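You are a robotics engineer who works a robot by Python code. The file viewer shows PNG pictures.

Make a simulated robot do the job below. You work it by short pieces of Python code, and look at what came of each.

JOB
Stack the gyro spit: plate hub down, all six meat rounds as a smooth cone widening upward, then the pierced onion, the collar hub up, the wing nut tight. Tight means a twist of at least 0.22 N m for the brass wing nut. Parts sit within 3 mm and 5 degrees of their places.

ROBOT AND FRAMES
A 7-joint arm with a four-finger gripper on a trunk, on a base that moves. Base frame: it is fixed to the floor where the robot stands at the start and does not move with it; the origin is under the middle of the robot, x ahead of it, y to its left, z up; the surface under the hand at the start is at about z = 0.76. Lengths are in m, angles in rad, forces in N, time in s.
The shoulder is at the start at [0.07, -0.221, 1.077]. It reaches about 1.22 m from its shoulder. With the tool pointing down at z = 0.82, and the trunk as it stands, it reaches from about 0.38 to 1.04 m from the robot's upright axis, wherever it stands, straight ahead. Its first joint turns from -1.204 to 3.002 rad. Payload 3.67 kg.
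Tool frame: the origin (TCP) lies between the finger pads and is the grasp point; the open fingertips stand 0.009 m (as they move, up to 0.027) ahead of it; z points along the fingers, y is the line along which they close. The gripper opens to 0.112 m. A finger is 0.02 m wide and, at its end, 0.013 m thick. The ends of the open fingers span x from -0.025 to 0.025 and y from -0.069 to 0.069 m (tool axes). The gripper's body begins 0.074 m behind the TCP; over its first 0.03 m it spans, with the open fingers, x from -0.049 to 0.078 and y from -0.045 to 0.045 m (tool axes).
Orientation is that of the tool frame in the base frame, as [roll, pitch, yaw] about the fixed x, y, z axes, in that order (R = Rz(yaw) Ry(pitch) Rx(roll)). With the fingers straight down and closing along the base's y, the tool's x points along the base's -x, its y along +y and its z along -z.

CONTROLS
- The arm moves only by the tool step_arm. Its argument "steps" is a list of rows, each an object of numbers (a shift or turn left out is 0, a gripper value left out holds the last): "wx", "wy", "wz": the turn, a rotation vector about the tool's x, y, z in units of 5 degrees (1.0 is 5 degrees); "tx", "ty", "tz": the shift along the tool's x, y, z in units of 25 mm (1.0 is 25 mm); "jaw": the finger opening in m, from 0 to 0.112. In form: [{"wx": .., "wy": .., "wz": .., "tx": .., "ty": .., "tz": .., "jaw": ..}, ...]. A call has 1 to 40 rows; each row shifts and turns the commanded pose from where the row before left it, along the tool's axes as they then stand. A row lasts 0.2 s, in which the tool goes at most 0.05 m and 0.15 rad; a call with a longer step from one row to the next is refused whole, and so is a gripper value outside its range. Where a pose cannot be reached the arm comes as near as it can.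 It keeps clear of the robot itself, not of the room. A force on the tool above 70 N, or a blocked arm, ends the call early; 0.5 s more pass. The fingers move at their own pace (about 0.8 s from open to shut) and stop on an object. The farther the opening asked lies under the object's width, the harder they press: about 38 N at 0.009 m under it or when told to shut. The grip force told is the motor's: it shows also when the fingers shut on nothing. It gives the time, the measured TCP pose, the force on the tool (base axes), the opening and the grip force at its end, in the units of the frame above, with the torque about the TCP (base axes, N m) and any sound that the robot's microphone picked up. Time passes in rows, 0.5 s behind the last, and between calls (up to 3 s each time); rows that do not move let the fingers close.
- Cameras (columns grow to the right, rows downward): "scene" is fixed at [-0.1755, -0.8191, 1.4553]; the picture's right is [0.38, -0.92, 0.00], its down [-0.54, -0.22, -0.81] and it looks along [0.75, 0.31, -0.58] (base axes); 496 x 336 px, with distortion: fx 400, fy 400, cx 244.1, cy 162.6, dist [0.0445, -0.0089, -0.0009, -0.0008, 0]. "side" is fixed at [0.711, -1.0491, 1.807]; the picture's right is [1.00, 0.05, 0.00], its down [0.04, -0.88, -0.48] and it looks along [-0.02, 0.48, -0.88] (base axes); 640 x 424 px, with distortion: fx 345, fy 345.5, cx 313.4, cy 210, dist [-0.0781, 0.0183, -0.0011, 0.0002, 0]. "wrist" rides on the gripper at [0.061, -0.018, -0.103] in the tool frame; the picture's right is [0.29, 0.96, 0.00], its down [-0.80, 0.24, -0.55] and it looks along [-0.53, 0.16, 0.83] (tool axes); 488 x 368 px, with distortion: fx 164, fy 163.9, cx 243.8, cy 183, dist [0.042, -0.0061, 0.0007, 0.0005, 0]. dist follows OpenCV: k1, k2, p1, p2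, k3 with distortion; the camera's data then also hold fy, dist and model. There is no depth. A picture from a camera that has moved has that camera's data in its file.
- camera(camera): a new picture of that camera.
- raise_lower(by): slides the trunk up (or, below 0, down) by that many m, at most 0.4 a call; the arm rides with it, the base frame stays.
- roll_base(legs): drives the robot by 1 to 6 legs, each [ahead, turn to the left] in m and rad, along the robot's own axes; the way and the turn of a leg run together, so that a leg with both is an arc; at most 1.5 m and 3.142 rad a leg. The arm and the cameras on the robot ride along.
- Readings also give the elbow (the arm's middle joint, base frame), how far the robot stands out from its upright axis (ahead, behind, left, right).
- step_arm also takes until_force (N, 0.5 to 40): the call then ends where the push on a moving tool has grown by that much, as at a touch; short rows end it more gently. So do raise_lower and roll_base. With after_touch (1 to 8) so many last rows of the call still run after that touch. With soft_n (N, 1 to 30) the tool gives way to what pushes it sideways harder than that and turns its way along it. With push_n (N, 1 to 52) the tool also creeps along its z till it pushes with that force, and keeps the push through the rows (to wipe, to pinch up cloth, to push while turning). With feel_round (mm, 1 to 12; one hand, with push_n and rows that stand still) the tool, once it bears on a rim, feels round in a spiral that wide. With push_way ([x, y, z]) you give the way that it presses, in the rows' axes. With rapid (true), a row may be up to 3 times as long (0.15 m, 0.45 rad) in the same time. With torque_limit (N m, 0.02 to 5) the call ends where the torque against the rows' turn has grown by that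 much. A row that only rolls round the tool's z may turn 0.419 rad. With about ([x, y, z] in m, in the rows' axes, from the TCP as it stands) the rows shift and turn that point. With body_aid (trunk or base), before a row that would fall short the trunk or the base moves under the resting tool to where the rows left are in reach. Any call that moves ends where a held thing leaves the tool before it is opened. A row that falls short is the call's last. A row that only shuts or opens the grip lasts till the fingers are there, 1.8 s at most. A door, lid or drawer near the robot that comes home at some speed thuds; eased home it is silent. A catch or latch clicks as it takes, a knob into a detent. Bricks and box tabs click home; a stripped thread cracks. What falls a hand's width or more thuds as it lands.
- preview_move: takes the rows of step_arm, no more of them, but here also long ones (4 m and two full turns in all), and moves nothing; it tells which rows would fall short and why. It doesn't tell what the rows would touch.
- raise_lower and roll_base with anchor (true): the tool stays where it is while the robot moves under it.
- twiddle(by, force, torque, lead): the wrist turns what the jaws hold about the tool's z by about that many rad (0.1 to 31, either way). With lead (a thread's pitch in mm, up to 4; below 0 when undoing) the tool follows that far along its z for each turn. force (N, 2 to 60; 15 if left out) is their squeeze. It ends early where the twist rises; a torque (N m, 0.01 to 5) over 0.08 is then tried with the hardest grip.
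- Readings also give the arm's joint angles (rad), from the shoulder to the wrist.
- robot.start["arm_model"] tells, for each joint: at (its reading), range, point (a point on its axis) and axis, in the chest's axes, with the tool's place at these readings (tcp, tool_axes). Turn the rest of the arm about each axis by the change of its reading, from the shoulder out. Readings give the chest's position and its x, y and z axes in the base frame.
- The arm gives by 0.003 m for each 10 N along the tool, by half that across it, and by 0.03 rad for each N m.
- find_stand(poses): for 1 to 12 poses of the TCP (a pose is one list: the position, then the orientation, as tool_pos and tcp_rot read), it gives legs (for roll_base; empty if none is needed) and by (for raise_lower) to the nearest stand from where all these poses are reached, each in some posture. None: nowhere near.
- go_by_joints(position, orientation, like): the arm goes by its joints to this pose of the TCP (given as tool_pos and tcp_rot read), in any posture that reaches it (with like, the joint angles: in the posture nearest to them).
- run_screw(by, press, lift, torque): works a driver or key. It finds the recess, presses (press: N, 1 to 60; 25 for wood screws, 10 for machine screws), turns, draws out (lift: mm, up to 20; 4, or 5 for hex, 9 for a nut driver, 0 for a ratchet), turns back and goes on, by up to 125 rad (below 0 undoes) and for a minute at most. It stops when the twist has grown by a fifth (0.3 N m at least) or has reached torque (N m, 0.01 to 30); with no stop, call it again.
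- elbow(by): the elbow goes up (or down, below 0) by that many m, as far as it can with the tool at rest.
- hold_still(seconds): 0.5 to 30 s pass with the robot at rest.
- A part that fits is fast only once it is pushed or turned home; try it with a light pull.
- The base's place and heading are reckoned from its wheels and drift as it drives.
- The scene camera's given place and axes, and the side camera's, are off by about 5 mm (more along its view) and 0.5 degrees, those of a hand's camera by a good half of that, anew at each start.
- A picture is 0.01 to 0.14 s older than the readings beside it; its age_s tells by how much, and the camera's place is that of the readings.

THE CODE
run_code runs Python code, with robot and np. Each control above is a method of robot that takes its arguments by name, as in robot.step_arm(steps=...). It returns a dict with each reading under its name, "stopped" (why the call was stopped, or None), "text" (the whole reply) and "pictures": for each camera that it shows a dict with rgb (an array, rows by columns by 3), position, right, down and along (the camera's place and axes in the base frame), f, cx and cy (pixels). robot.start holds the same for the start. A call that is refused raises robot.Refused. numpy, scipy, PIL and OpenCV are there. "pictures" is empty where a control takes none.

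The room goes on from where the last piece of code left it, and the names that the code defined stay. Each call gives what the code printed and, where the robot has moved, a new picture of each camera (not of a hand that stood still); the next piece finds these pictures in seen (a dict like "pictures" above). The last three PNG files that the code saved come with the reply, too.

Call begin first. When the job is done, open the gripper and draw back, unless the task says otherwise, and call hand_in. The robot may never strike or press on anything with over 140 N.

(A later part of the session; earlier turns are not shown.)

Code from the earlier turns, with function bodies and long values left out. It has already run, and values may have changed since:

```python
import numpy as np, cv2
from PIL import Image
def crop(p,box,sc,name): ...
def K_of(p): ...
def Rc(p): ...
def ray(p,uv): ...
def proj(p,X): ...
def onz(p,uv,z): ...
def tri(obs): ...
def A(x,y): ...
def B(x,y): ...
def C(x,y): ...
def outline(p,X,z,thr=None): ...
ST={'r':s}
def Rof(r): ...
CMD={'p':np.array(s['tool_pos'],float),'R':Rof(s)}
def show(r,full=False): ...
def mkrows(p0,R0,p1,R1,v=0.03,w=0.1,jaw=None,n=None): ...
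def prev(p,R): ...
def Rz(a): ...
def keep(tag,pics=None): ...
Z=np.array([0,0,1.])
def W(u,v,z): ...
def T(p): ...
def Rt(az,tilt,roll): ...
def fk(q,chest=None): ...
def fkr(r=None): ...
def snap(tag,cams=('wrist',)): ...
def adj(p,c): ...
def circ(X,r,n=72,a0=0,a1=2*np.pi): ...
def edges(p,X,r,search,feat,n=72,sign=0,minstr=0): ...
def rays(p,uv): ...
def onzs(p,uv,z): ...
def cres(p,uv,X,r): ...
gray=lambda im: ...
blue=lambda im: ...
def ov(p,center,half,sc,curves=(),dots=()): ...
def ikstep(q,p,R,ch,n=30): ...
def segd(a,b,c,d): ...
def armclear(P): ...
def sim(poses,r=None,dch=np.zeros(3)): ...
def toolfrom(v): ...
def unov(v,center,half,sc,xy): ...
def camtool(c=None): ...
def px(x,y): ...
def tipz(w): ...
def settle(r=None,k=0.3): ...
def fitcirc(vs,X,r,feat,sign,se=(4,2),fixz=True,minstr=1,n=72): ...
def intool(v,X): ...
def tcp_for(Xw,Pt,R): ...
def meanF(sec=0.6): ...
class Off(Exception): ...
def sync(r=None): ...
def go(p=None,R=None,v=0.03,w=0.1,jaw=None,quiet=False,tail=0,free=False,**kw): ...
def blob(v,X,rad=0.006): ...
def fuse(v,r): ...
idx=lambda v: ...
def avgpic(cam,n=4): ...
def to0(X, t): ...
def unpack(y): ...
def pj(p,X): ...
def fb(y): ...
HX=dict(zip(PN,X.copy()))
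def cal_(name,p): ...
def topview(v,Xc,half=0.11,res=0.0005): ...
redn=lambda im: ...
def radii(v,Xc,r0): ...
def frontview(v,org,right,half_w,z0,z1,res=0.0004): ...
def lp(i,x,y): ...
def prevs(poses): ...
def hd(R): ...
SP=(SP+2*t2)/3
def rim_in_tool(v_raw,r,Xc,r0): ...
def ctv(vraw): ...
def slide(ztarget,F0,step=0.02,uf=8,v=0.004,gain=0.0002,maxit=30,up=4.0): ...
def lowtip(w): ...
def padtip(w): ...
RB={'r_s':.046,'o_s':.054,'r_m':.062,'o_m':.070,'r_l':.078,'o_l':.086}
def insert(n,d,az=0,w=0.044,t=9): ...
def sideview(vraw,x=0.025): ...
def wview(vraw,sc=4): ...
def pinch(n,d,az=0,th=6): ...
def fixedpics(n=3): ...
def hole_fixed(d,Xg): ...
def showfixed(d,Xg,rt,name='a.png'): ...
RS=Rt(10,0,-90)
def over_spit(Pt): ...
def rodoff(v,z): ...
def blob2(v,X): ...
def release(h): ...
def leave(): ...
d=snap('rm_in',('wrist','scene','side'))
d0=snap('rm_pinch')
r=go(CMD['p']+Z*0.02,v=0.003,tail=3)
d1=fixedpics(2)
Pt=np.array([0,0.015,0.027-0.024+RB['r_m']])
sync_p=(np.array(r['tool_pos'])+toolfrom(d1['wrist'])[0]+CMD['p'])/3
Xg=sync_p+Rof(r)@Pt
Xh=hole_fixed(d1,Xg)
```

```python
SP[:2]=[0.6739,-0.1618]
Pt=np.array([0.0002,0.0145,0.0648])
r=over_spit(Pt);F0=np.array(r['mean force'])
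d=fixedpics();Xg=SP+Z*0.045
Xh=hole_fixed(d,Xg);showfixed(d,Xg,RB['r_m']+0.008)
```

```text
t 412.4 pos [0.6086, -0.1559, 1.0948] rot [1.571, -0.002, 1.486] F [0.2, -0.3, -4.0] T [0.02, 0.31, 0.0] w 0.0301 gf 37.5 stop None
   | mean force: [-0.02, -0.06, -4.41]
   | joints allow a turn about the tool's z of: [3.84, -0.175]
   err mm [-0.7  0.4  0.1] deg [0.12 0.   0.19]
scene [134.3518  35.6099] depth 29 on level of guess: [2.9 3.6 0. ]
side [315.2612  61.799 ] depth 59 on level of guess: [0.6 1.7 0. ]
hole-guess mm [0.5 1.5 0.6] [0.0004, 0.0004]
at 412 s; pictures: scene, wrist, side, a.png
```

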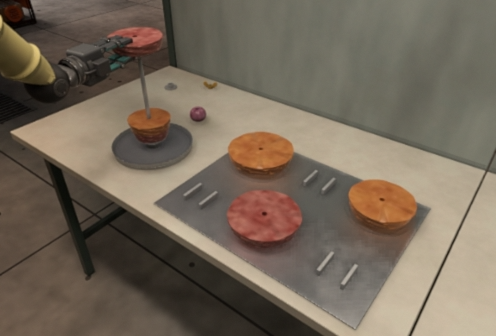

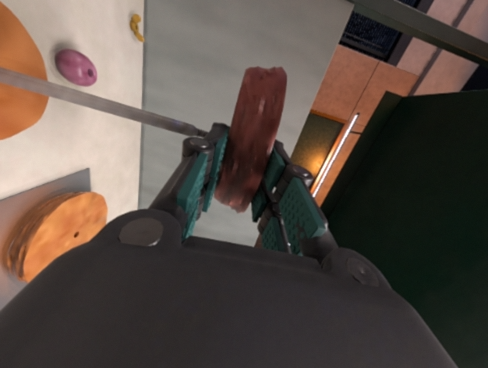

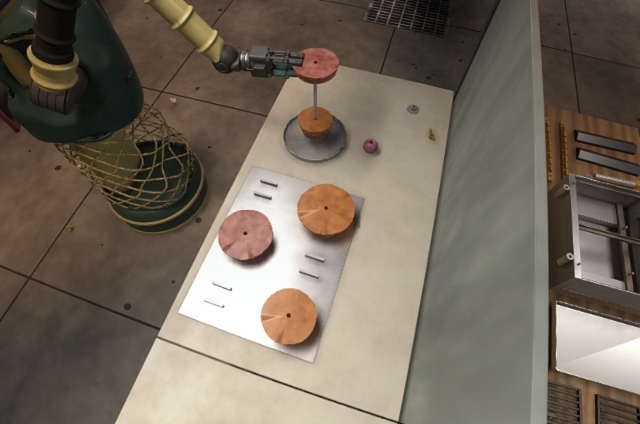

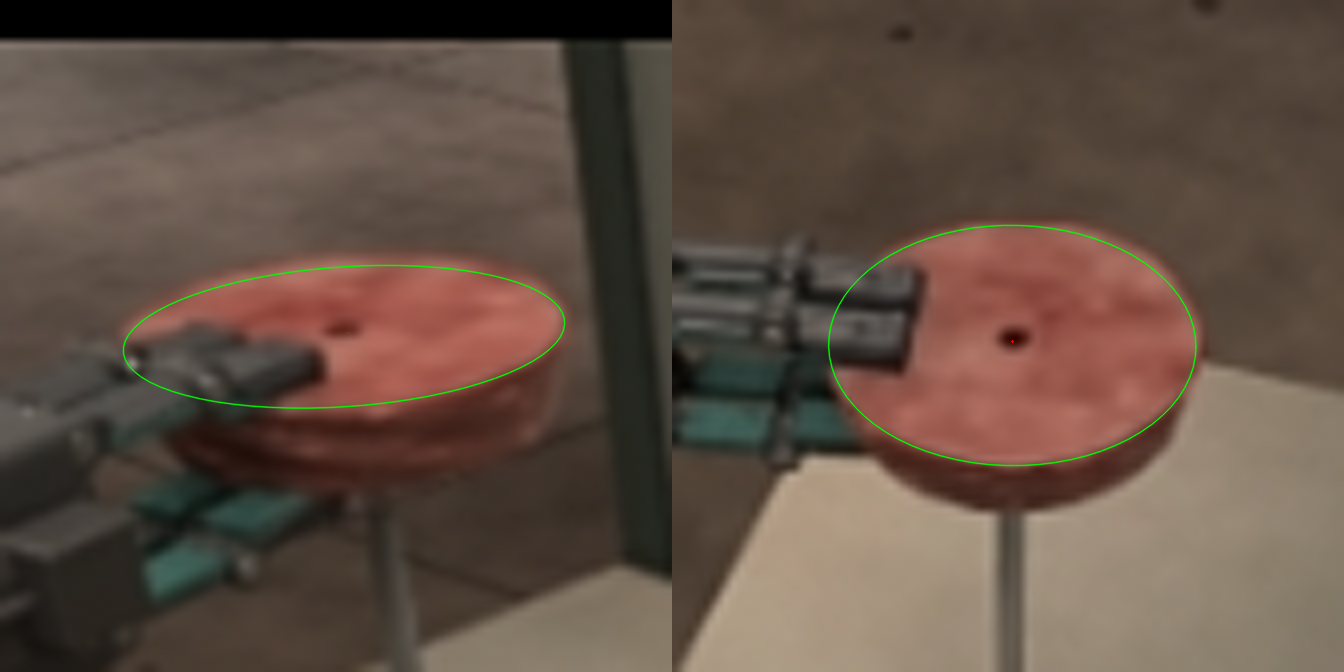

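```python
def thread_on(F0,zc):
    r=go(CMD['p']-Z*0.022,v=0.002,until_force=4,quiet=True,tail=2)
    if r['stopped']: print('met the tip');return False
    for i in range(3):
        z_=SP[2]-0.012-Pt[1]
        if CMD['p'][2]<=z_+1e-4:break
        res=slide(z_,F0,step=0.04,v=0.002,uf=6)
        if res=='force' and np.array(ST['r']['mean force'])[2]-F0[2]>3:return False
    res=slide(zc+0.011,F0,step=0.028,v=0.005);print(res)
    if res!='there':return False
    slide(zc-0.01,F0,step=0.03,v=0.0015,uf=5,up=2.0)
    print('stopped at',CMD['p'][2],'expected',zc)
    return abs(CMD['p'][2]-zc)<0.004
go(CMD['p']+[-0.0005,-0.0009,0],quiet=True,tail=1)
ok=thread_on(F0,0.896)
d=snap('rm_down');Image.fromarray(wview(d['wrist'])).save('b.png')
if ok: release(hd(RS))
```

```text
z 1.0391 xy [0.6084, -0.1566] cmd [ 0.6086 -0.1571  1.0377] dF [-0.6 -0.8 -0.5] T [0.0, 0.33, -0.05] w 0.0301 
z 1.0099 xy [0.6078, -0.1563] cmd [ 0.6086 -0.1571  1.0097] dF [-0.9  0.3 -0.5] T [0.02, 0.33, 0.04] w 0.0301 
z 0.9823 xy [0.6096, -0.1569] cmd [ 0.6086 -0.1571  0.9817] dF [-1.   0.2 -0.5] T [0.02, 0.32, 0.04] w 0.0301 
z 0.9547 xy [0.6091, -0.1564] cmd [ 0.6086 -0.1571  0.9537] dF [-0.2 -0.3 -0.4] T [0.06, 0.33, -0.03] w 0.0301 
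z 0.9255 xy [0.6085, -0.1564] cmd [ 0.6086 -0.1571  0.9257] dF [-0.7 -0.5 -0.1] T [0.03, 0.33, -0.02] w 0.0301 
z 0.9056 xy [0.6099, -0.1572] cmd [ 0.6086 -0.1571  0.907 ] dF [-0.5 -0.4  0.2] T [0.0, 0.32, -0.02] w 0.0301 
there
t 432.8 pos [0.6086, -0.1571, 0.8995] rot [1.57, -0.001, 1.481] F [-1.5, -0.1, -1.6] T [0.07, 0.27, -0.15] w 0.0301 gf 37.3 stop stopped in row 8: the force on the tool changed by as much as was asked; the commanded pose now lies on the row's line, as far along as the tool got
   | joints allow a turn about the tool's z of: [3.665, -0.175]
   | stopped in row 8: the force on the tool changed by as much as was asked; the commanded pose now lies on the row's line, as far along as the tool got
   err mm [-0.  -0.  13.5] deg [ 0.02 -0.05 -0.15]
z 0.8995 xy [0.6086, -0.1571] cmd [ 0.6086 -0.1571  0.8995] dF [-1.  -0.4  2.1] T [0.02, 0.3, -0.12] w 0.0301 STOP
stopped at 0.8995 expected 0.896
open [0.02, -0.56, -6.33] 0.0409
eased [-0.25, -1.09, -2.14] 0.0401
[0.6006, -0.1562, 0.9028] [1.57, -0.73, -3.7] [-0.05, 0.08, -0.04] []
[0.5918, -0.1546, 0.9027] [3.75, -0.84, -5.63] [-0.03, 0.12, -0.04] []
[0.5801, -0.1549, 0.9048] [-0.21, 0.29, 0.15] [0.01, 0.03, 0.0] []
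[0.5723, -0.1544, 0.905] [-0.36, 0.02, 0.49] [-0.02, -0.04, -0.01] []
[0.5631, -0.1514, 0.9059] [-0.15, -0.27, -0.07] [0.0, 0.01, 0.03] []
at 446 s; pictures: scene, wrist, side, b.png, a.png
```

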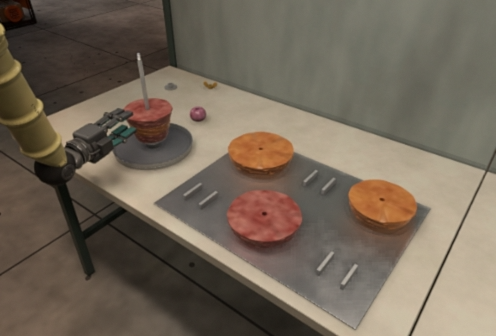

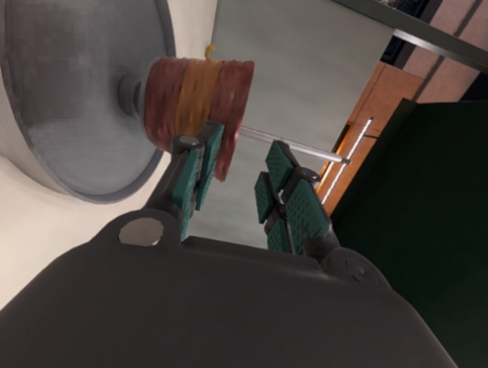

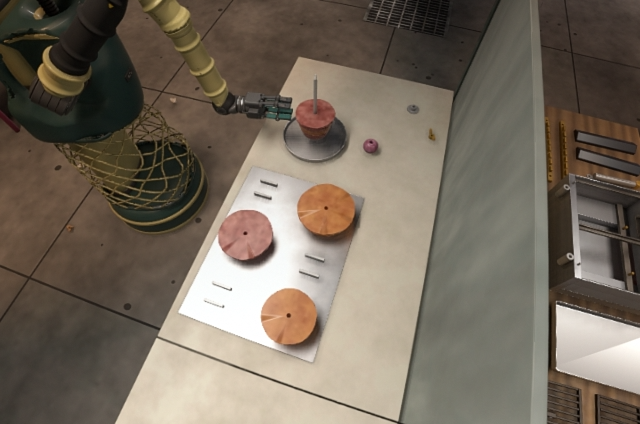

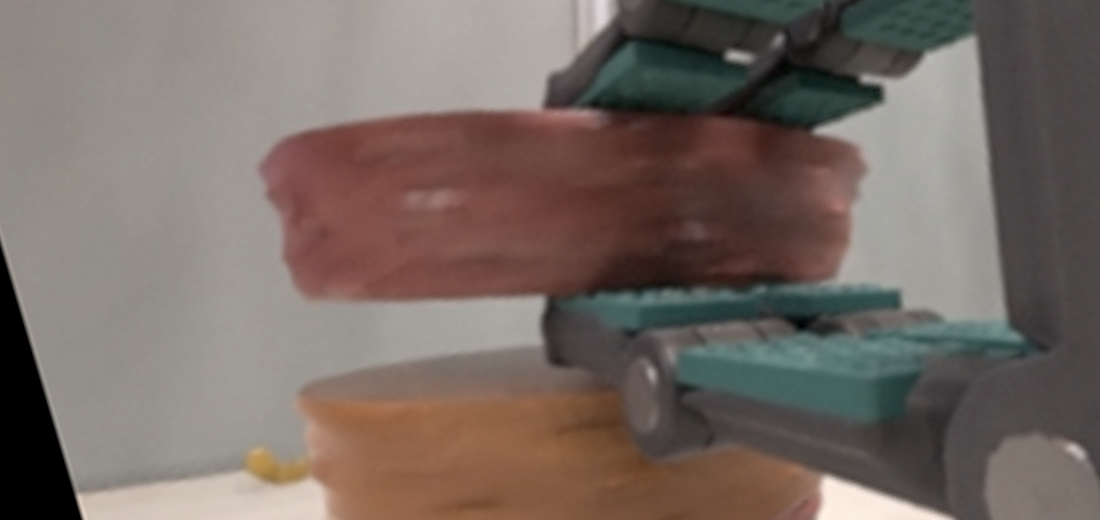

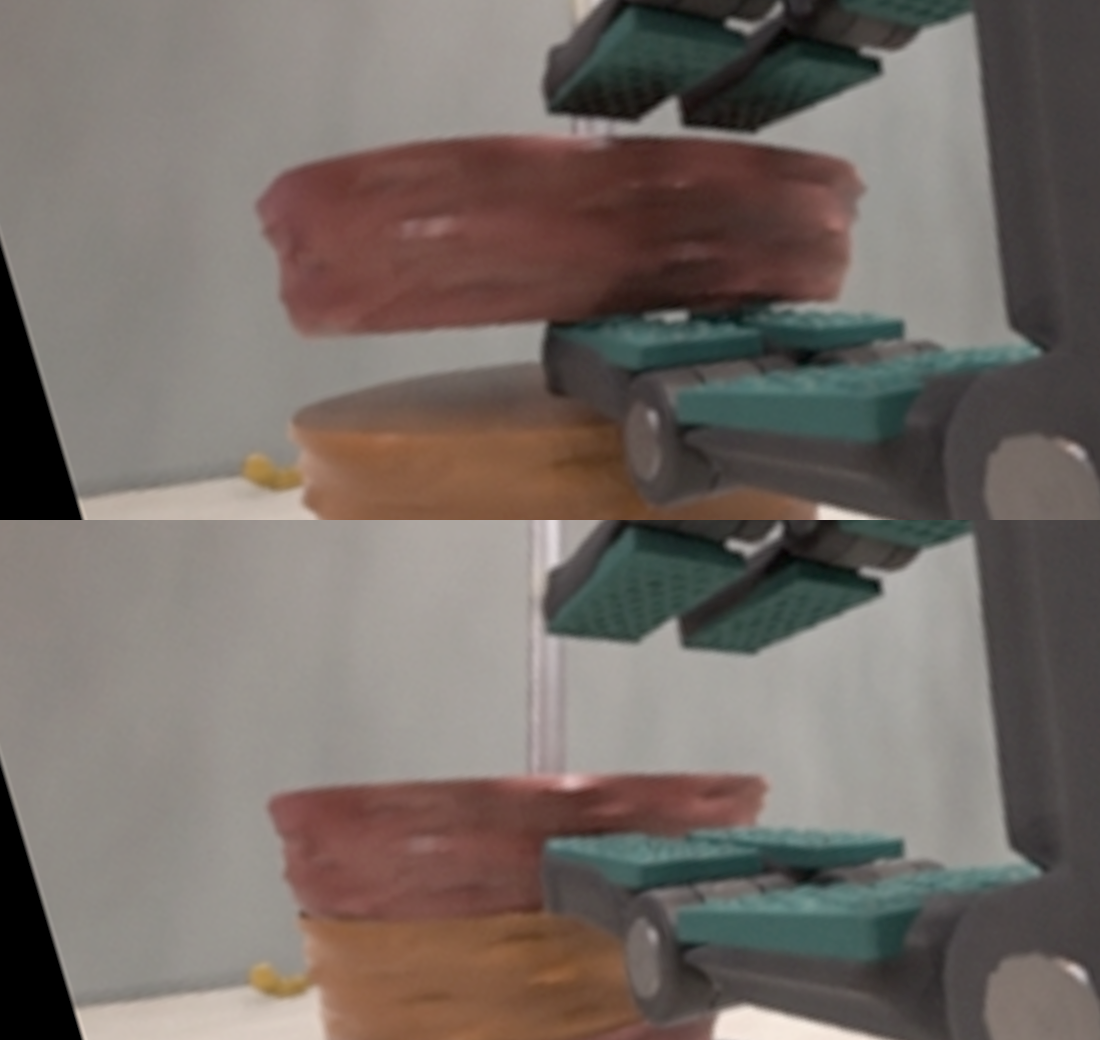

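```python
leave()
go(W(0.52,-0.2,0.95),Rt(0,5,-90),quiet=True,free=True)
go(W(0.66,-0.68,0.93),Rt(8,9,-90),quiet=True,free=True,jaw=0.07)
R=Rt(8,9,-90);c=np.r_[HX['o_m'][:2],0]
go(tcp_for(c-hd(R)*(RB['o_m']+0.018)+Z*0.83,lowtip(0.07),R),R,quiet=True,free=True,v=0.02)
go(tcp_for(c-hd(R)*(RB['o_m']+0.018)+Z*0.78,lowtip(0.07),R),R,v=0.005,until_force=4,quiet=True);print(ST['r']['joint angles'],ST['r']['elbow'])
R,h=insert('o_m',0.024,az=8,w=0.07)
d=snap('om_in',('wrist','scene','side'));Image.fromarray(wview(d['wrist'])).save('a.png')
```

```text
[2.255, 0.714, -0.525, 1.471, -0.906, 1.018, 2.056] [0.1227, -0.5784, 1.2451]
t 461.2 pos [0.5276, -0.841, 0.8151] rot [1.732, 0.001, 1.445] F [0.9, -0.5, 1.2] T [-0.01, 0.02, -0.03] w 0.0695 gf 0.1 stop stopped in row 10: the force on the tool changed by as much as was asked; the commanded pose now lies on the row's line, as far along as the tool got
   | joints allow a turn about the tool's z of: [1.396, -6.283]
   | stopped in row 10: the force on the tool changed by as much as was asked; the commanded pose now lies on the row's line, as far along as the tool got
   err mm [-1.2 -0.6  8.1] deg [-0.01  0.2  -0.11]
touch: tip corner z 0.7641
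F [0.06, 0.31, -0.01]
t 467.3 pos [0.5647, -0.8452, 0.815] rot [1.732, 0.001, 1.445] F [0.2, -1.0, 0.1] T [0.04, 0.01, 0.0] w 0.07 gf 0.0 stop None
   | mean force: [-0.36, -0.14, 0.71]
   | joints allow a turn about the tool's z of: [1.222, -6.283]
   err mm [-1.6 -0.2 -1.3] deg [-0.01  0.2  -0.11]
depth 0.023999999999999952
at 467 s; pictures: scene, wrist, side, a.png
```

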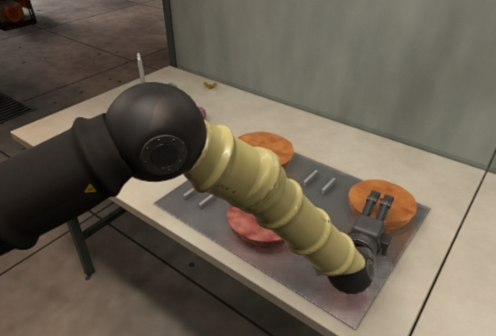

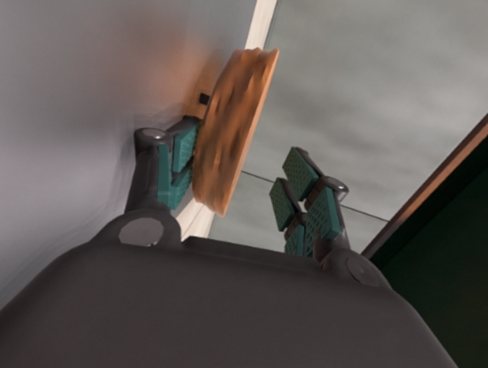

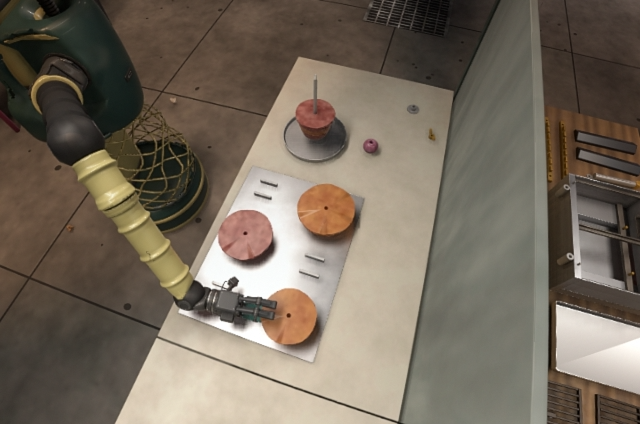

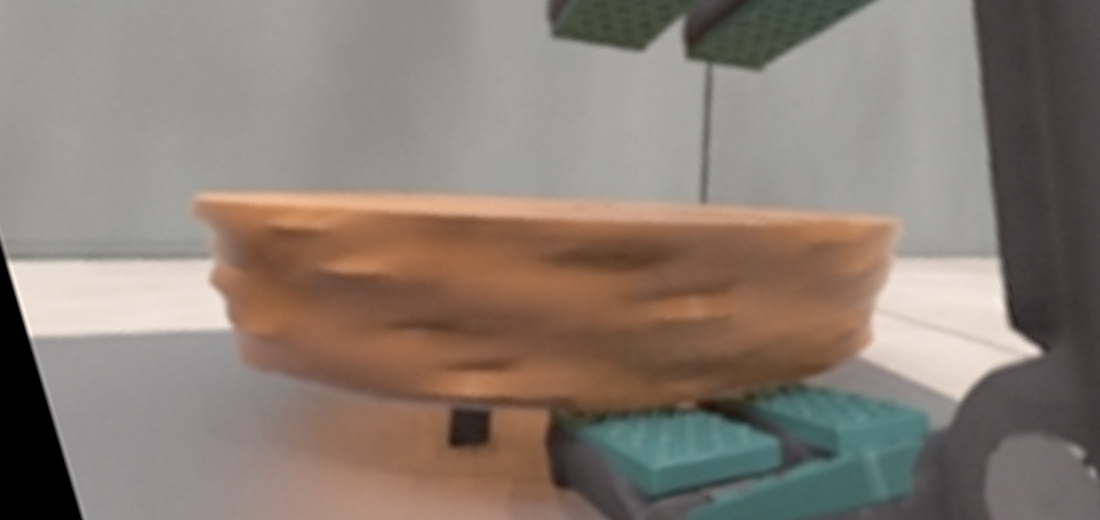

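```python
def pinch_back(n,d,az,th=9):
    R=Rt(az,th,-90);h=hd(R);c=np.r_[HX[n][:2],0];L=RB[n]+0.032
    E=c+h*(0.032-L*np.cos(np.radians(th)))+Z*(0.780+L*np.sin(np.radians(th)))
    p=E-R@np.array([0,-0.015,tipz(0.03)-d]);print('shift',(p-CMD['p'])*1000);p0=CMD['p'].copy()
    js=[0.066,0.062,0.058,0.054,0.050,0.046,0.042,0.038,0.034]
    for i,j in enumerate(js):
        r=go(p0+(p-p0)*(i+1)/len(js),R,jaw=j,tail=1,quiet=True);print(j,r['width'],r['grasp_force'],r['force'])
    r=go(jaw=0.027,tail=2,quiet=True);print(r['width'],r['grasp_force'],r['force'])
    r=go(jaw=0.012,tail=3)
def lift_measure(n,d_):
    d0=snap('pinch')
    r=go(CMD['p']+Z*0.025,v=0.003,tail=3)
    d1=fixedpics(2)
    Pt=np.array([0,0.015,0.027-d_+RB[n]])
    Image.fromarray(np.vstack([wview(d0['wrist']),wview(d1['wrist'])])).save('b.png')
    sp=(np.array(r['tool_pos'])+toolfrom(d1['wrist'])[0]+CMD['p'])/3
    Xg=sp+Rof(r)@Pt;Xh=hole_fixed(d1,Xg);Pm=Rof(r).T@(Xh-sp);print(Pm*1000,Pt*1000);showfixed(d1,Xg,RB[n]+0.008)
    return Pm
pinch_back('o_m',0.024,8)
Pm=lift_measure('o_m',0.024)
```

```text
shift [-6.1012  0.5223 -5.0591]
0.066 0.066 0.0 [0.1, -0.4, 0.3]
0.062 0.0621 0.1 [0.9, -0.7, -1.3]
0.058 0.0585 1.3 [-0.3, 1.0, -1.5]
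0.054 0.0545 0.2 [0.3, -0.3, -2.5]
0.05 0.0498 0.7 [-0.3, 0.6, -2.1]
0.046 0.0457 0.3 [1.1, 0.8, -1.4]
0.042 0.0419 0.8 [-0.2, -0.7, -1.6]
0.038 0.0386 1.3 [-0.4, 0.2, -1.7]
0.034 0.0343 1.3 [-0.4, -1.7, -2.2]
0.0308 15.3 [-0.7, -0.4, 0.2]
t 475.8 pos [0.5599, -0.8451, 0.8087] rot [1.724, -0.001, 1.446] F [0.3, -0.2, 0.0] T [0.17, -0.28, 0.01] w 0.0308 gf 36.9 stop None
   | mean force: [0.35, -0.11, 0.23]
   | joints allow a turn about the tool's z of: [1.396, -6.283]
   err mm [-0.3 -0.6 -2.5] deg [ 0.03 -0.23 -0.1 ]
t 479.1 pos [0.5601, -0.8465, 0.8325] rot [1.731, -0.004, 1.446] F [0.0, 0.3, -5.4] T [0.08, 0.43, -0.01] w 0.0302 gf 35.3 stop None
   | mean force: [0.22, -0.03, -5.56]
   | joints allow a turn about the tool's z of: [1.396, -6.283]
   err mm [-0.1 -2.  -3.7] deg [ 0.25  0.15 -0.1 ]
scene [384.9283 190.1622] depth 37 on level of guess: [-2.4  0.1  0. ]
side [289.4467 313.7369] depth 72 on level of guess: [0.3 0.5 0. ]
hole-guess mm [ 0.1  0.4 -1.7] [0.0005, 0.0005]
[ 0.42   13.298  73.2979] [ 0. 15. 73.]
at 479 s; pictures: scene, wrist, side, b.png, a.png
```

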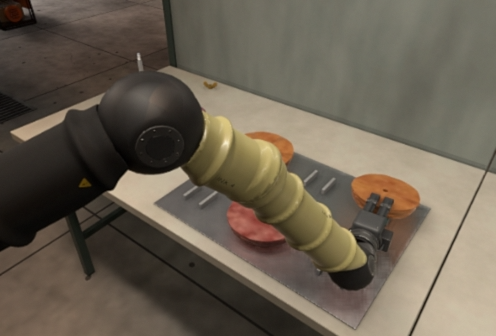

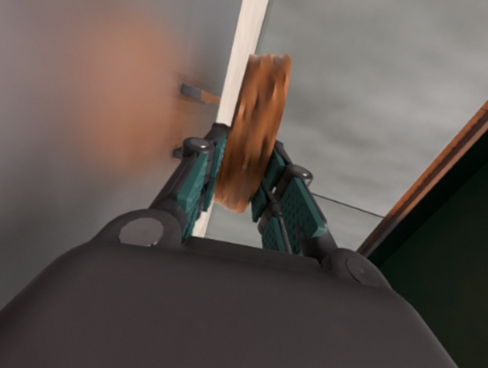

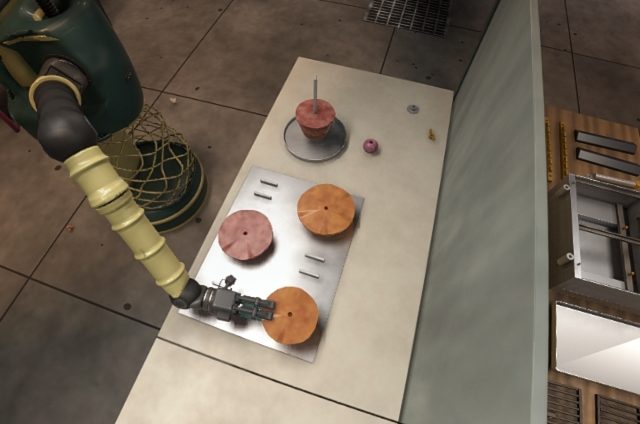

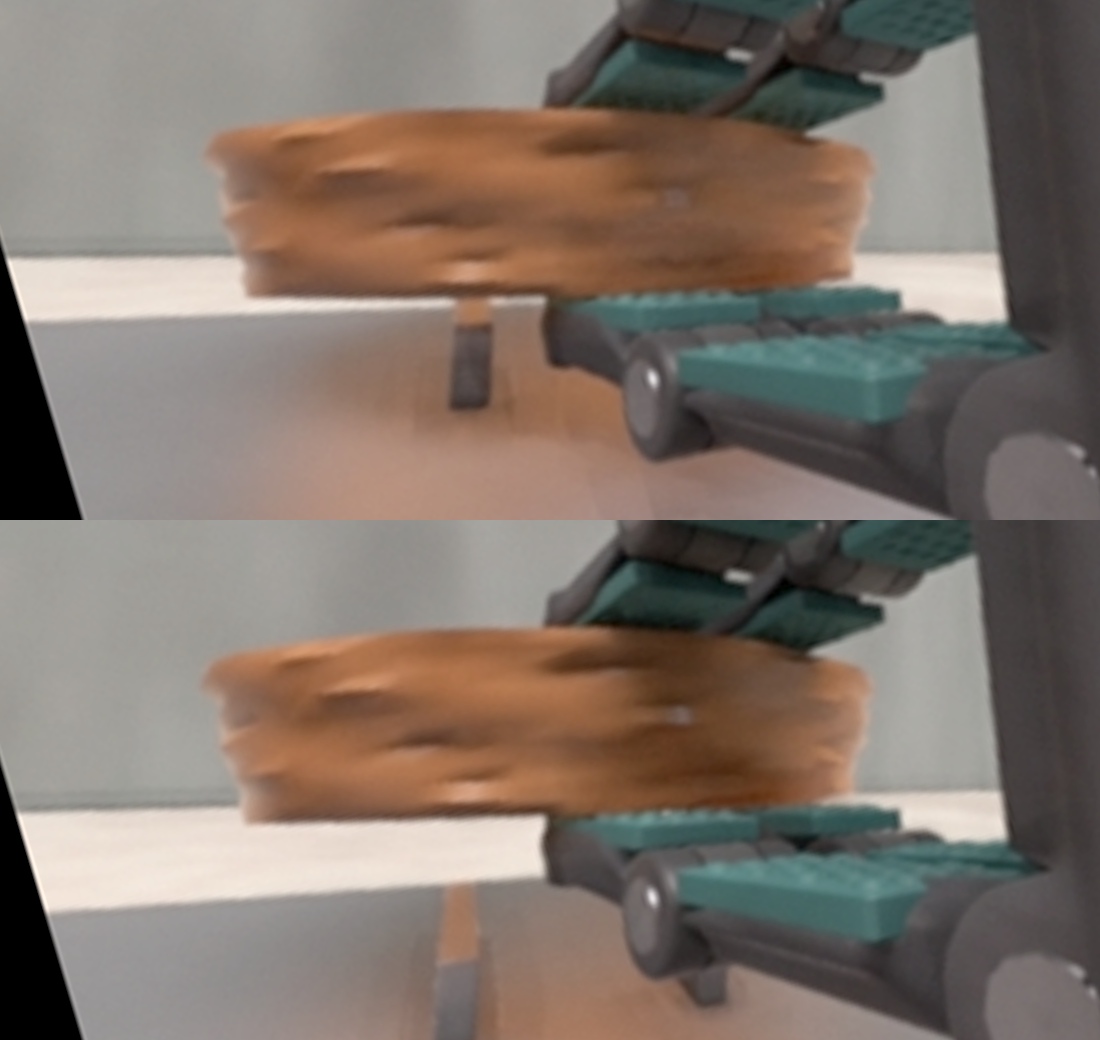

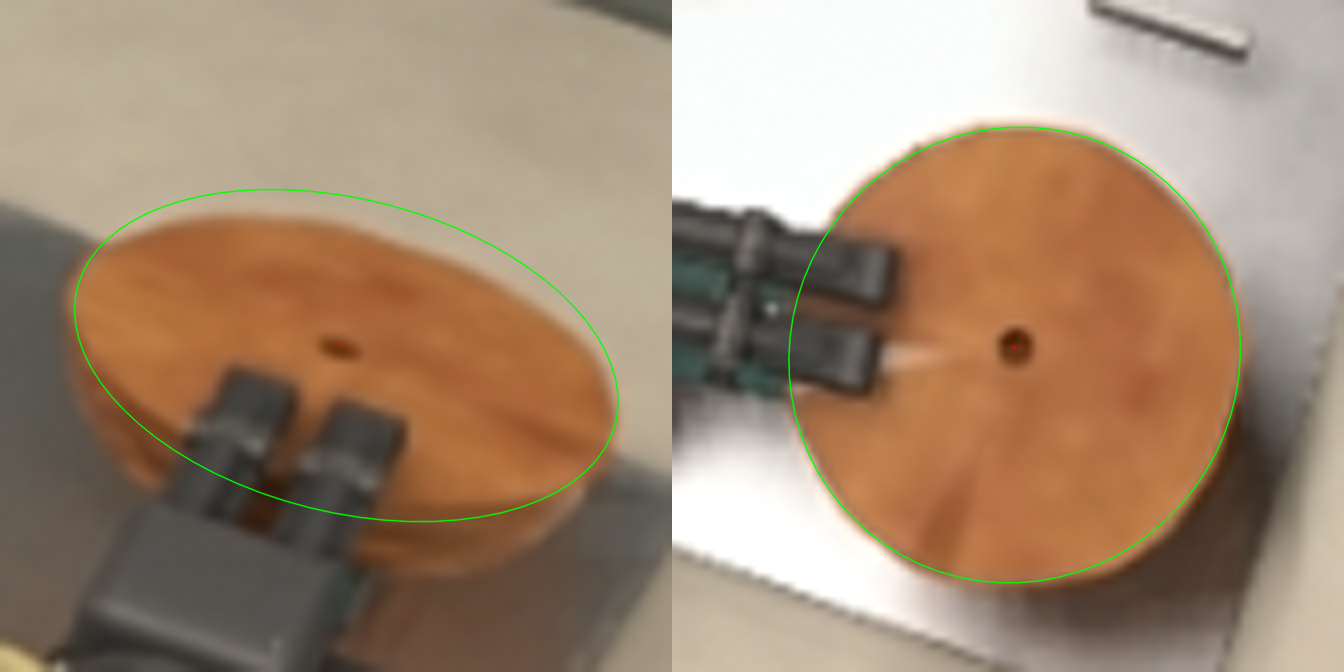

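```python
RS=Rt(10,-0.8,-90);Pt=np.array([0.0002,0.014,0.0732])
r=over_spit(Pt);F0=np.array(r['mean force'])
d=fixedpics();Xg=SP+Z*0.045
Xh=hole_fixed(d,Xg);showfixed(d,Xg,RB['o_m']+0.008)
```

```text
t 481.0 pos [0.5595, -0.8507, 0.8891] rot [1.731, -0.006, 1.444] F [0.3, 0.4, -5.2] T [0.03, 0.38, -0.01] w 0.0302 gf 35.6 stop None
   | joints allow a turn about the tool's z of: [1.571, -6.283]
   err mm [-0.7 -6.2 -7.1] deg [ 0.36  0.13 -0.21]
Traceback (most recent call last):
  File "code64", line 3, in <module>
    r=over_spit(Pt);F0=np.array(r['mean force'])
  File "code52", line 22, in over_spit
    go(CMD['p']+Z*0.06,v=0.015,quiet=True)
    ~~^^^^^^^^^^^^^^^^^^^^^^^^^^^^^^^^^^^^
  File "code31", line 18, in go
    if bad: sync(r);raise Off('fell short')
                    ^^^^^^^^^^^^^^^^^^^^^^^
Off: fell short
at 481 s; pictures: scene, wrist, side
```

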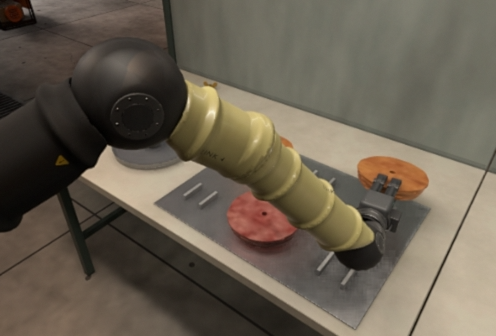

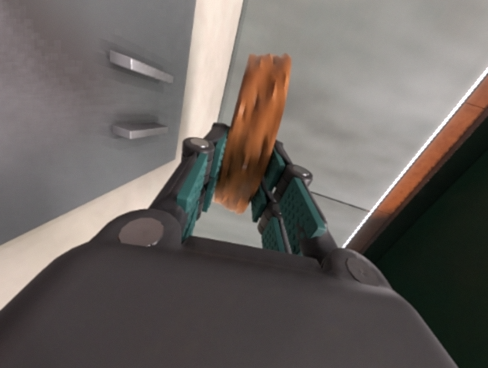

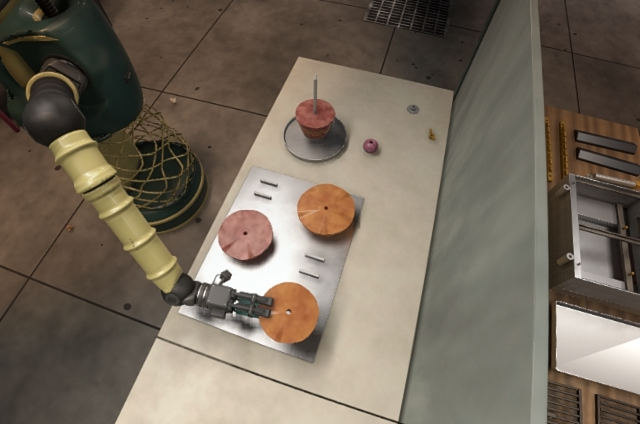

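```python
print(ST['r']['text'])
for i in range(2):
    F,r=meanF(0.7);print(r['tool_pos'],r['joint angles'],r['chest position'],F)
sync()
r=go(CMD['p']+Z*0.03,v=0.01,tail=2);print(r['joint angles'],r['chest position'])
```

```text
time_s: 481.0
tool_pos: [0.5595, -0.8507, 0.8891]
tcp_rot: [1.731, -0.006, 1.444]
force: [0.3, 0.4, -5.2]
torque: [0.03, 0.38, -0.01]
width: 0.0302
grasp_force: 35.6
joint angles: [2.307, 0.667, -0.545, 1.424, -0.934, 0.939, 2.143]
elbow: [0.1228, -0.5565, 1.2696]
joints allow a turn about the tool's z of: [1.571, -6.283]
trunk travel left (down, up): [-0.476, 0.364]
robot x, y, heading: [-0.2591, -0.0004, -0.005]
stands out: [0.858, 0.28, 0.3, 0.887]
chest position: [-0.2589, -0.0071, 1.0301]
chest axes: [[1.0, -0.0052, -0.0008], [0.0052, 1.0, 0.0077], [0.0008, -0.0077, 1.0]]
[0.5601, -0.8472, 0.892] [2.316, 0.658, -0.548, 1.435, -0.929, 0.937, 2.136] [-0.2592, -0.0075, 1.0309] [-0.29  0.27 -5.55]
[0.5613, -0.8476, 0.8925] [2.302, 0.668, -0.543, 1.417, -0.937, 0.939, 2.149] [-0.259, -0.0006, 1.0285] [ 0.03 -0.17 -5.62]
t 484.3 pos [0.5602, -0.847, 0.9223] rot [1.731, -0.002, 1.446] F [0.2, 0.2, -6.5] T [0.07, 0.41, -0.02] w 0.0302 gf 35.5 stop None
   | mean force: [-0.2, -0.17, -5.47]
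   | joints allow a turn about the tool's z of: [4.363, -6.283]
   err mm [-0.8  0.6  0.4] deg [ 0.01 -0.02  0.03]
[2.356, 0.649, -0.567, 1.431, -0.96, 0.915, 2.176] [-0.259, -0.0008, 1.0286]
at 484 s; pictures: scene, wrist, side
```

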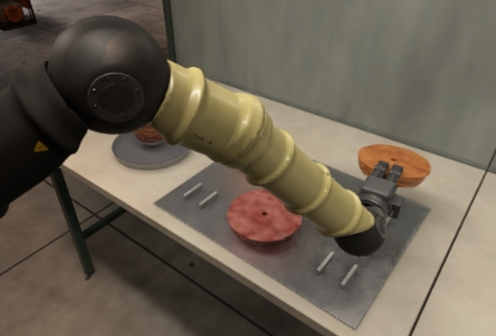

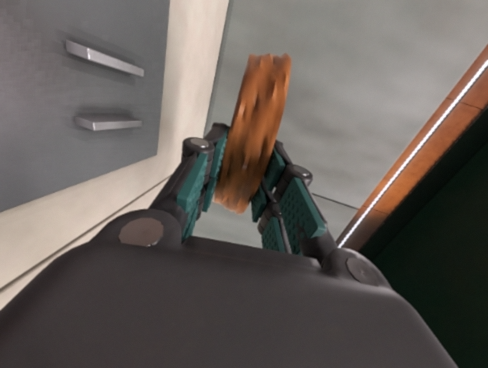

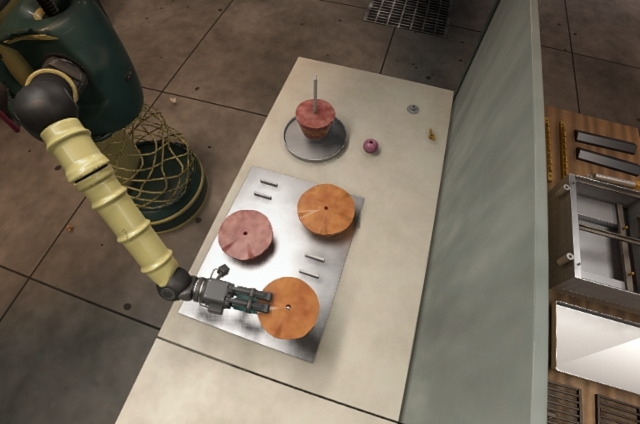

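```python
r=go(W(0.66,-0.52,0.97),Rt(5,3,-90),v=0.012,w=0.03,quiet=True,free=True);print(r['chest position'])
r=over_spit(Pt);F0=np.array(r['mean force']);print(r['chest position'])
d=fixedpics();Xg=SP+Z*0.045
Xh=hole_fixed(d,Xg);showfixed(d,Xg,RB['o_m']+0.008)
```

```text
[-0.2586, 0.0001, 1.0277]
t 501.8 pos [0.6008, -0.1554, 1.095] rot [1.556, 0.001, 1.484] F [0.6, 0.4, -5.7] T [0.02, 0.43, 0.04] w 0.0302 gf 35.4 stop None
   | mean force: [0.27, 0.06, -5.79]
   | joints allow a turn about the tool's z of: [3.665, -0.175]
   err mm [-0.4  0.2  0.8] deg [-0.06 -0.04  0.08]
[-0.2596, 0.0009, 1.028]
scene [134.4578  35.4016] depth 49 on level of guess: [4.4 4.3 0. ]
side [315.4123  61.6403] depth 82 on level of guess: [1.  2.4 0. ]
hole-guess mm [1.  1.5 1.1] [0.0003, 0.0003]
at 502 s; pictures: scene, wrist, side, a.png
```

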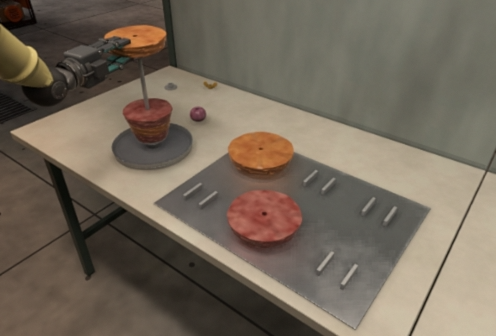

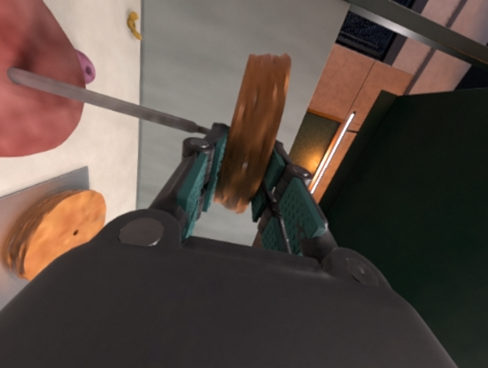

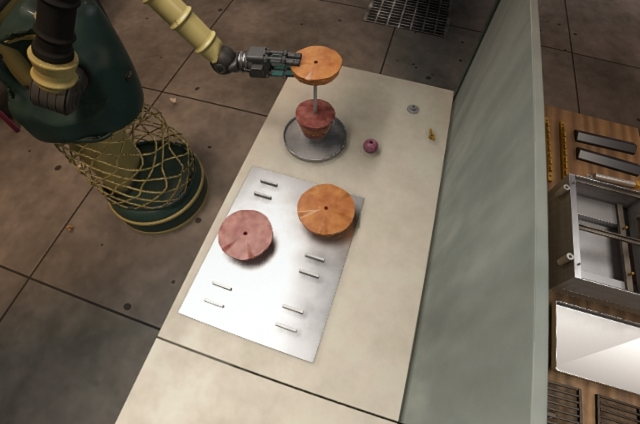

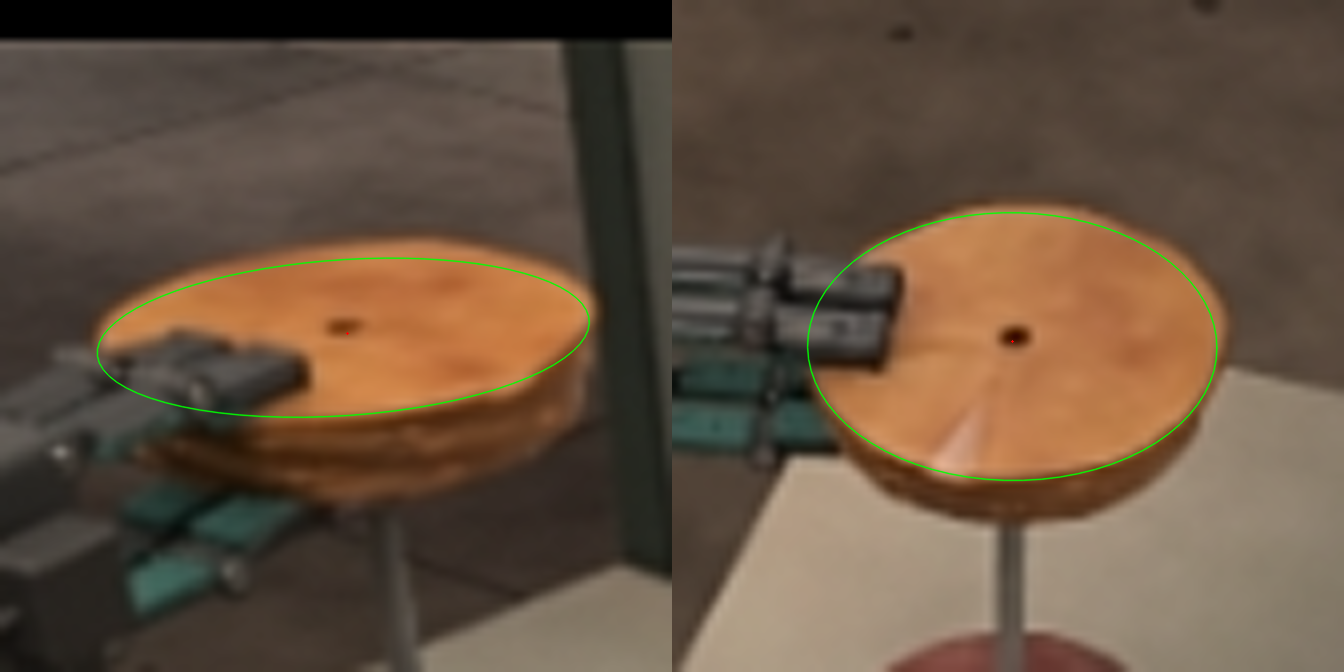

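```python
Hc=CMD['p']+CMD['R']@Pt;RS=Rt(10,0,-90)
go(tcp_for(Hc+[-0.0009,-0.001,0],Pt,RS),RS,quiet=True,tail=2)
ok=thread_on(F0,0.929)
d=snap('om_down');Image.fromarray(wview(d['wrist'])).save('b.png')
if ok: release(hd(RS))
```

```text
z 1.0366 xy [0.6008, -0.1567] cmd [ 0.6    -0.1565  1.0382] dF [-0.5 -0.5  0.1] T [-0.01, 0.41, -0.01] w 0.0302 
z 1.0090 xy [0.5996, -0.158] cmd [ 0.6    -0.1565  1.0102] dF [-0.3  0.1  0. ] T [0.01, 0.41, 0.01] w 0.0302 
z 0.9796 xy [0.6006, -0.1574] cmd [ 0.6    -0.1565  0.9822] dF [ 2.2 -0.8 -0. ] T [0.05, 0.48, -0.04] w 0.0302 
z 0.9525 xy [0.5999, -0.1562] cmd [ 0.6004 -0.1566  0.9542] dF [-0.7 -0.9  0. ] T [0.02, 0.46, -0.03] w 0.0302 
z 0.9386 xy [0.5997, -0.1566] cmd [ 0.6004 -0.1566  0.94  ] dF [-1.5 -0.6  0.5] T [0.02, 0.4, -0.04] w 0.0302 
there
t 521.6 pos [0.6005, -0.1568, 0.9292] rot [1.569, 0.002, 1.481] F [0.6, -0.5, -1.6] T [0.01, 0.45, -0.11] w 0.0302 gf 35.9 stop stopped in row 9: the force on the tool changed by as much as was asked; the commanded pose now lies on the row's line, as far along as the tool got
   | joints allow a turn about the tool's z of: [3.665, -0.349]
   | stopped in row 9: the force on the tool changed by as much as was asked; the commanded pose now lies on the row's line, as far along as the tool got
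   err mm [ 0.4 -0.  10.2] deg [-0.12 -0.09 -0.09]
z 0.9292 xy [0.6005, -0.1568] cmd [ 0.6001 -0.1568  0.9292] dF [-1.  -0.3  3.9] T [0.01, 0.44, -0.09] w 0.0302 STOP
stopped at 0.9292 expected 0.929
open [-1.19, -0.66, -9.49] 0.0414
eased [-1.98, 0.72, -5.91] 0.0407
[0.5917, -0.1552, 0.9347] [2.14, -0.39, -3.82] [0.06, 0.07, -0.02] []
[0.5836, -0.1535, 0.934] [3.54, 0.14, -6.07] [0.06, 0.05, 0.03] []
[0.5729, -0.1536, 0.9354] [-1.56, 0.23, -0.71] [0.05, 0.1, 0.11] []
[0.5661, -0.1531, 0.9328] [0.26, -0.4, 0.02] [0.0, -0.02, 0.0] []
[0.5556, -0.1533, 0.9343] [-0.07, 0.34, 0.25] [-0.02, 0.01, 0.01] []
at 534 s; pictures: scene, wrist, side, b.png, a.png
```

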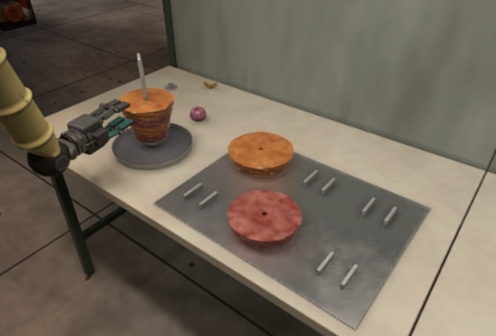

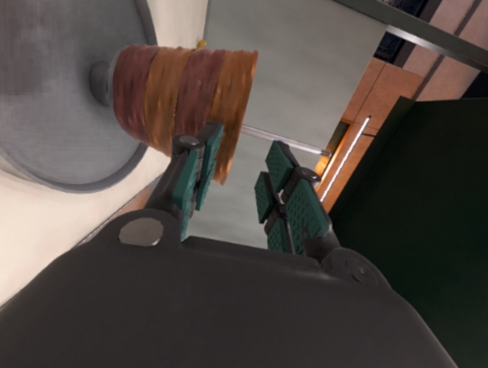

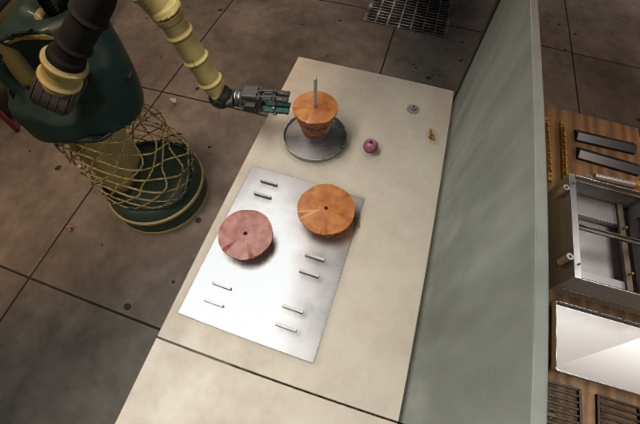

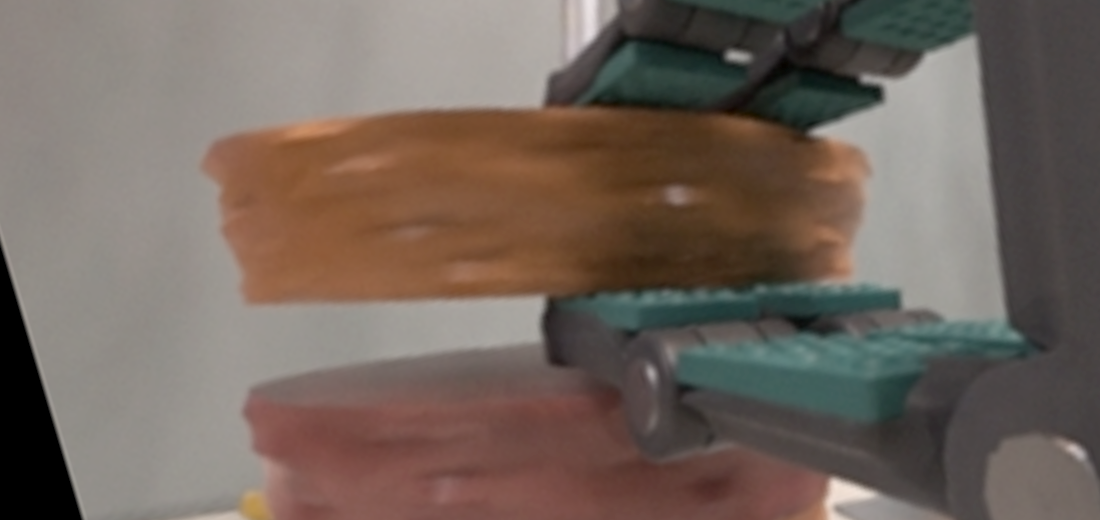

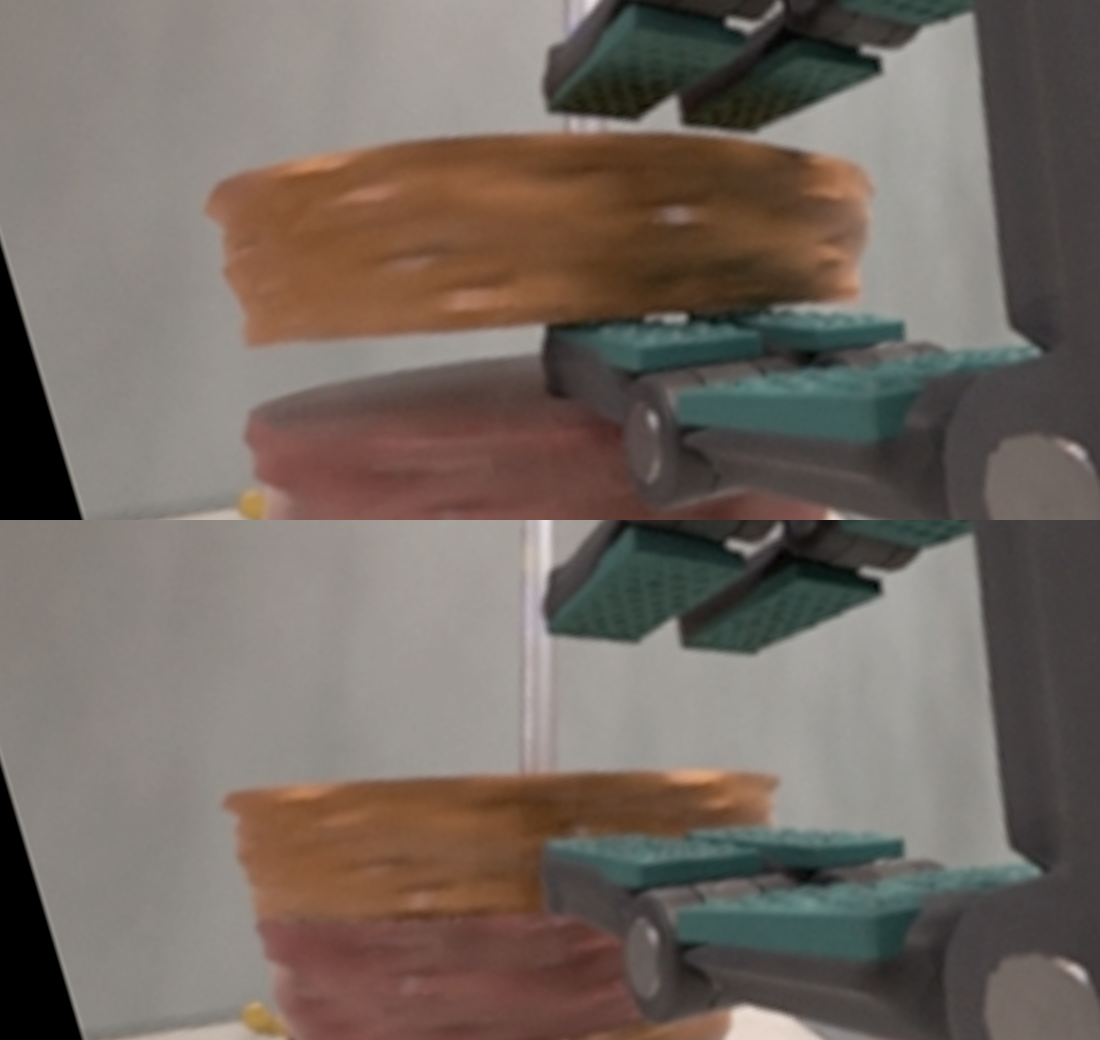

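```python
leave()
go(W(0.48,-0.2,0.95),Rt(0,5,-90),quiet=True,free=True)
go(W(0.46,-0.46,0.88),Rt(0,9,-90),quiet=True,free=True,jaw=0.044)
go(W(0.475,-0.46,0.825),Rt(0,9,-90),v=0.015,quiet=True,free=True);print(ST['r']['joint angles'])
R,h=insert('r_l',0.026)
d=snap('rl_in',('wrist','scene','side'));Image.fromarray(wview(d['wrist'])).save('a.png')
print([(round(o*1000,1),round(w_*1000,1)) for rt,o,w_ in [rodoff(cal_(cn,d[cn]),1.02) for cn in('side',)]])
print(cal_('side',d['side']) is not None, blob(cal_('side',d['side']),HX['r_l']))
```

```text
[2.342, 0.4, -0.572, 2.332, -0.428, 1.531, 1.695]
t 544.5 pos [0.3607, -0.5754, 0.801] rot [1.723, -0.001, 1.309] F [0.3, 0.1, 2.0] T [-0.03, -0.05, 0.02] w 0.0433 gf 0.2 stop stopped in row 9: the force on the tool changed by as much as was asked; the commanded pose now lies on the row's line, as far along as the tool got
   | joints allow a turn about the tool's z of: [2.094, -6.109]
   | stopped in row 9: the force on the tool changed by as much as was asked; the commanded pose now lies on the row's line, as far along as the tool got
   err mm [ 0.1 -1.2  7. ] deg [-0.02 -0.22  0.04]
touch: tip corner z 0.7623
F [0.07, -0.27, 0.13]
t 550.5 pos [0.3975, -0.5848, 0.8029] rot [1.727, -0.001, 1.309] F [-0.7, 0.1, 0.4] T [0.02, -0.01, 0.01] w 0.0437 gf 0.0 stop None
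   | mean force: [-0.47, 0.04, 1.88]
   | joints allow a turn about the tool's z of: [2.269, -4.189]
   err mm [-1.7 -0.2  0.7] deg [0.04 0.01 0.04]
depth 0.02600000000000003
[(np.float64(0.4), np.float64(10.5))]
True [244.7976 232.8882]
at 551 s; pictures: scene, wrist, side, a.png
```

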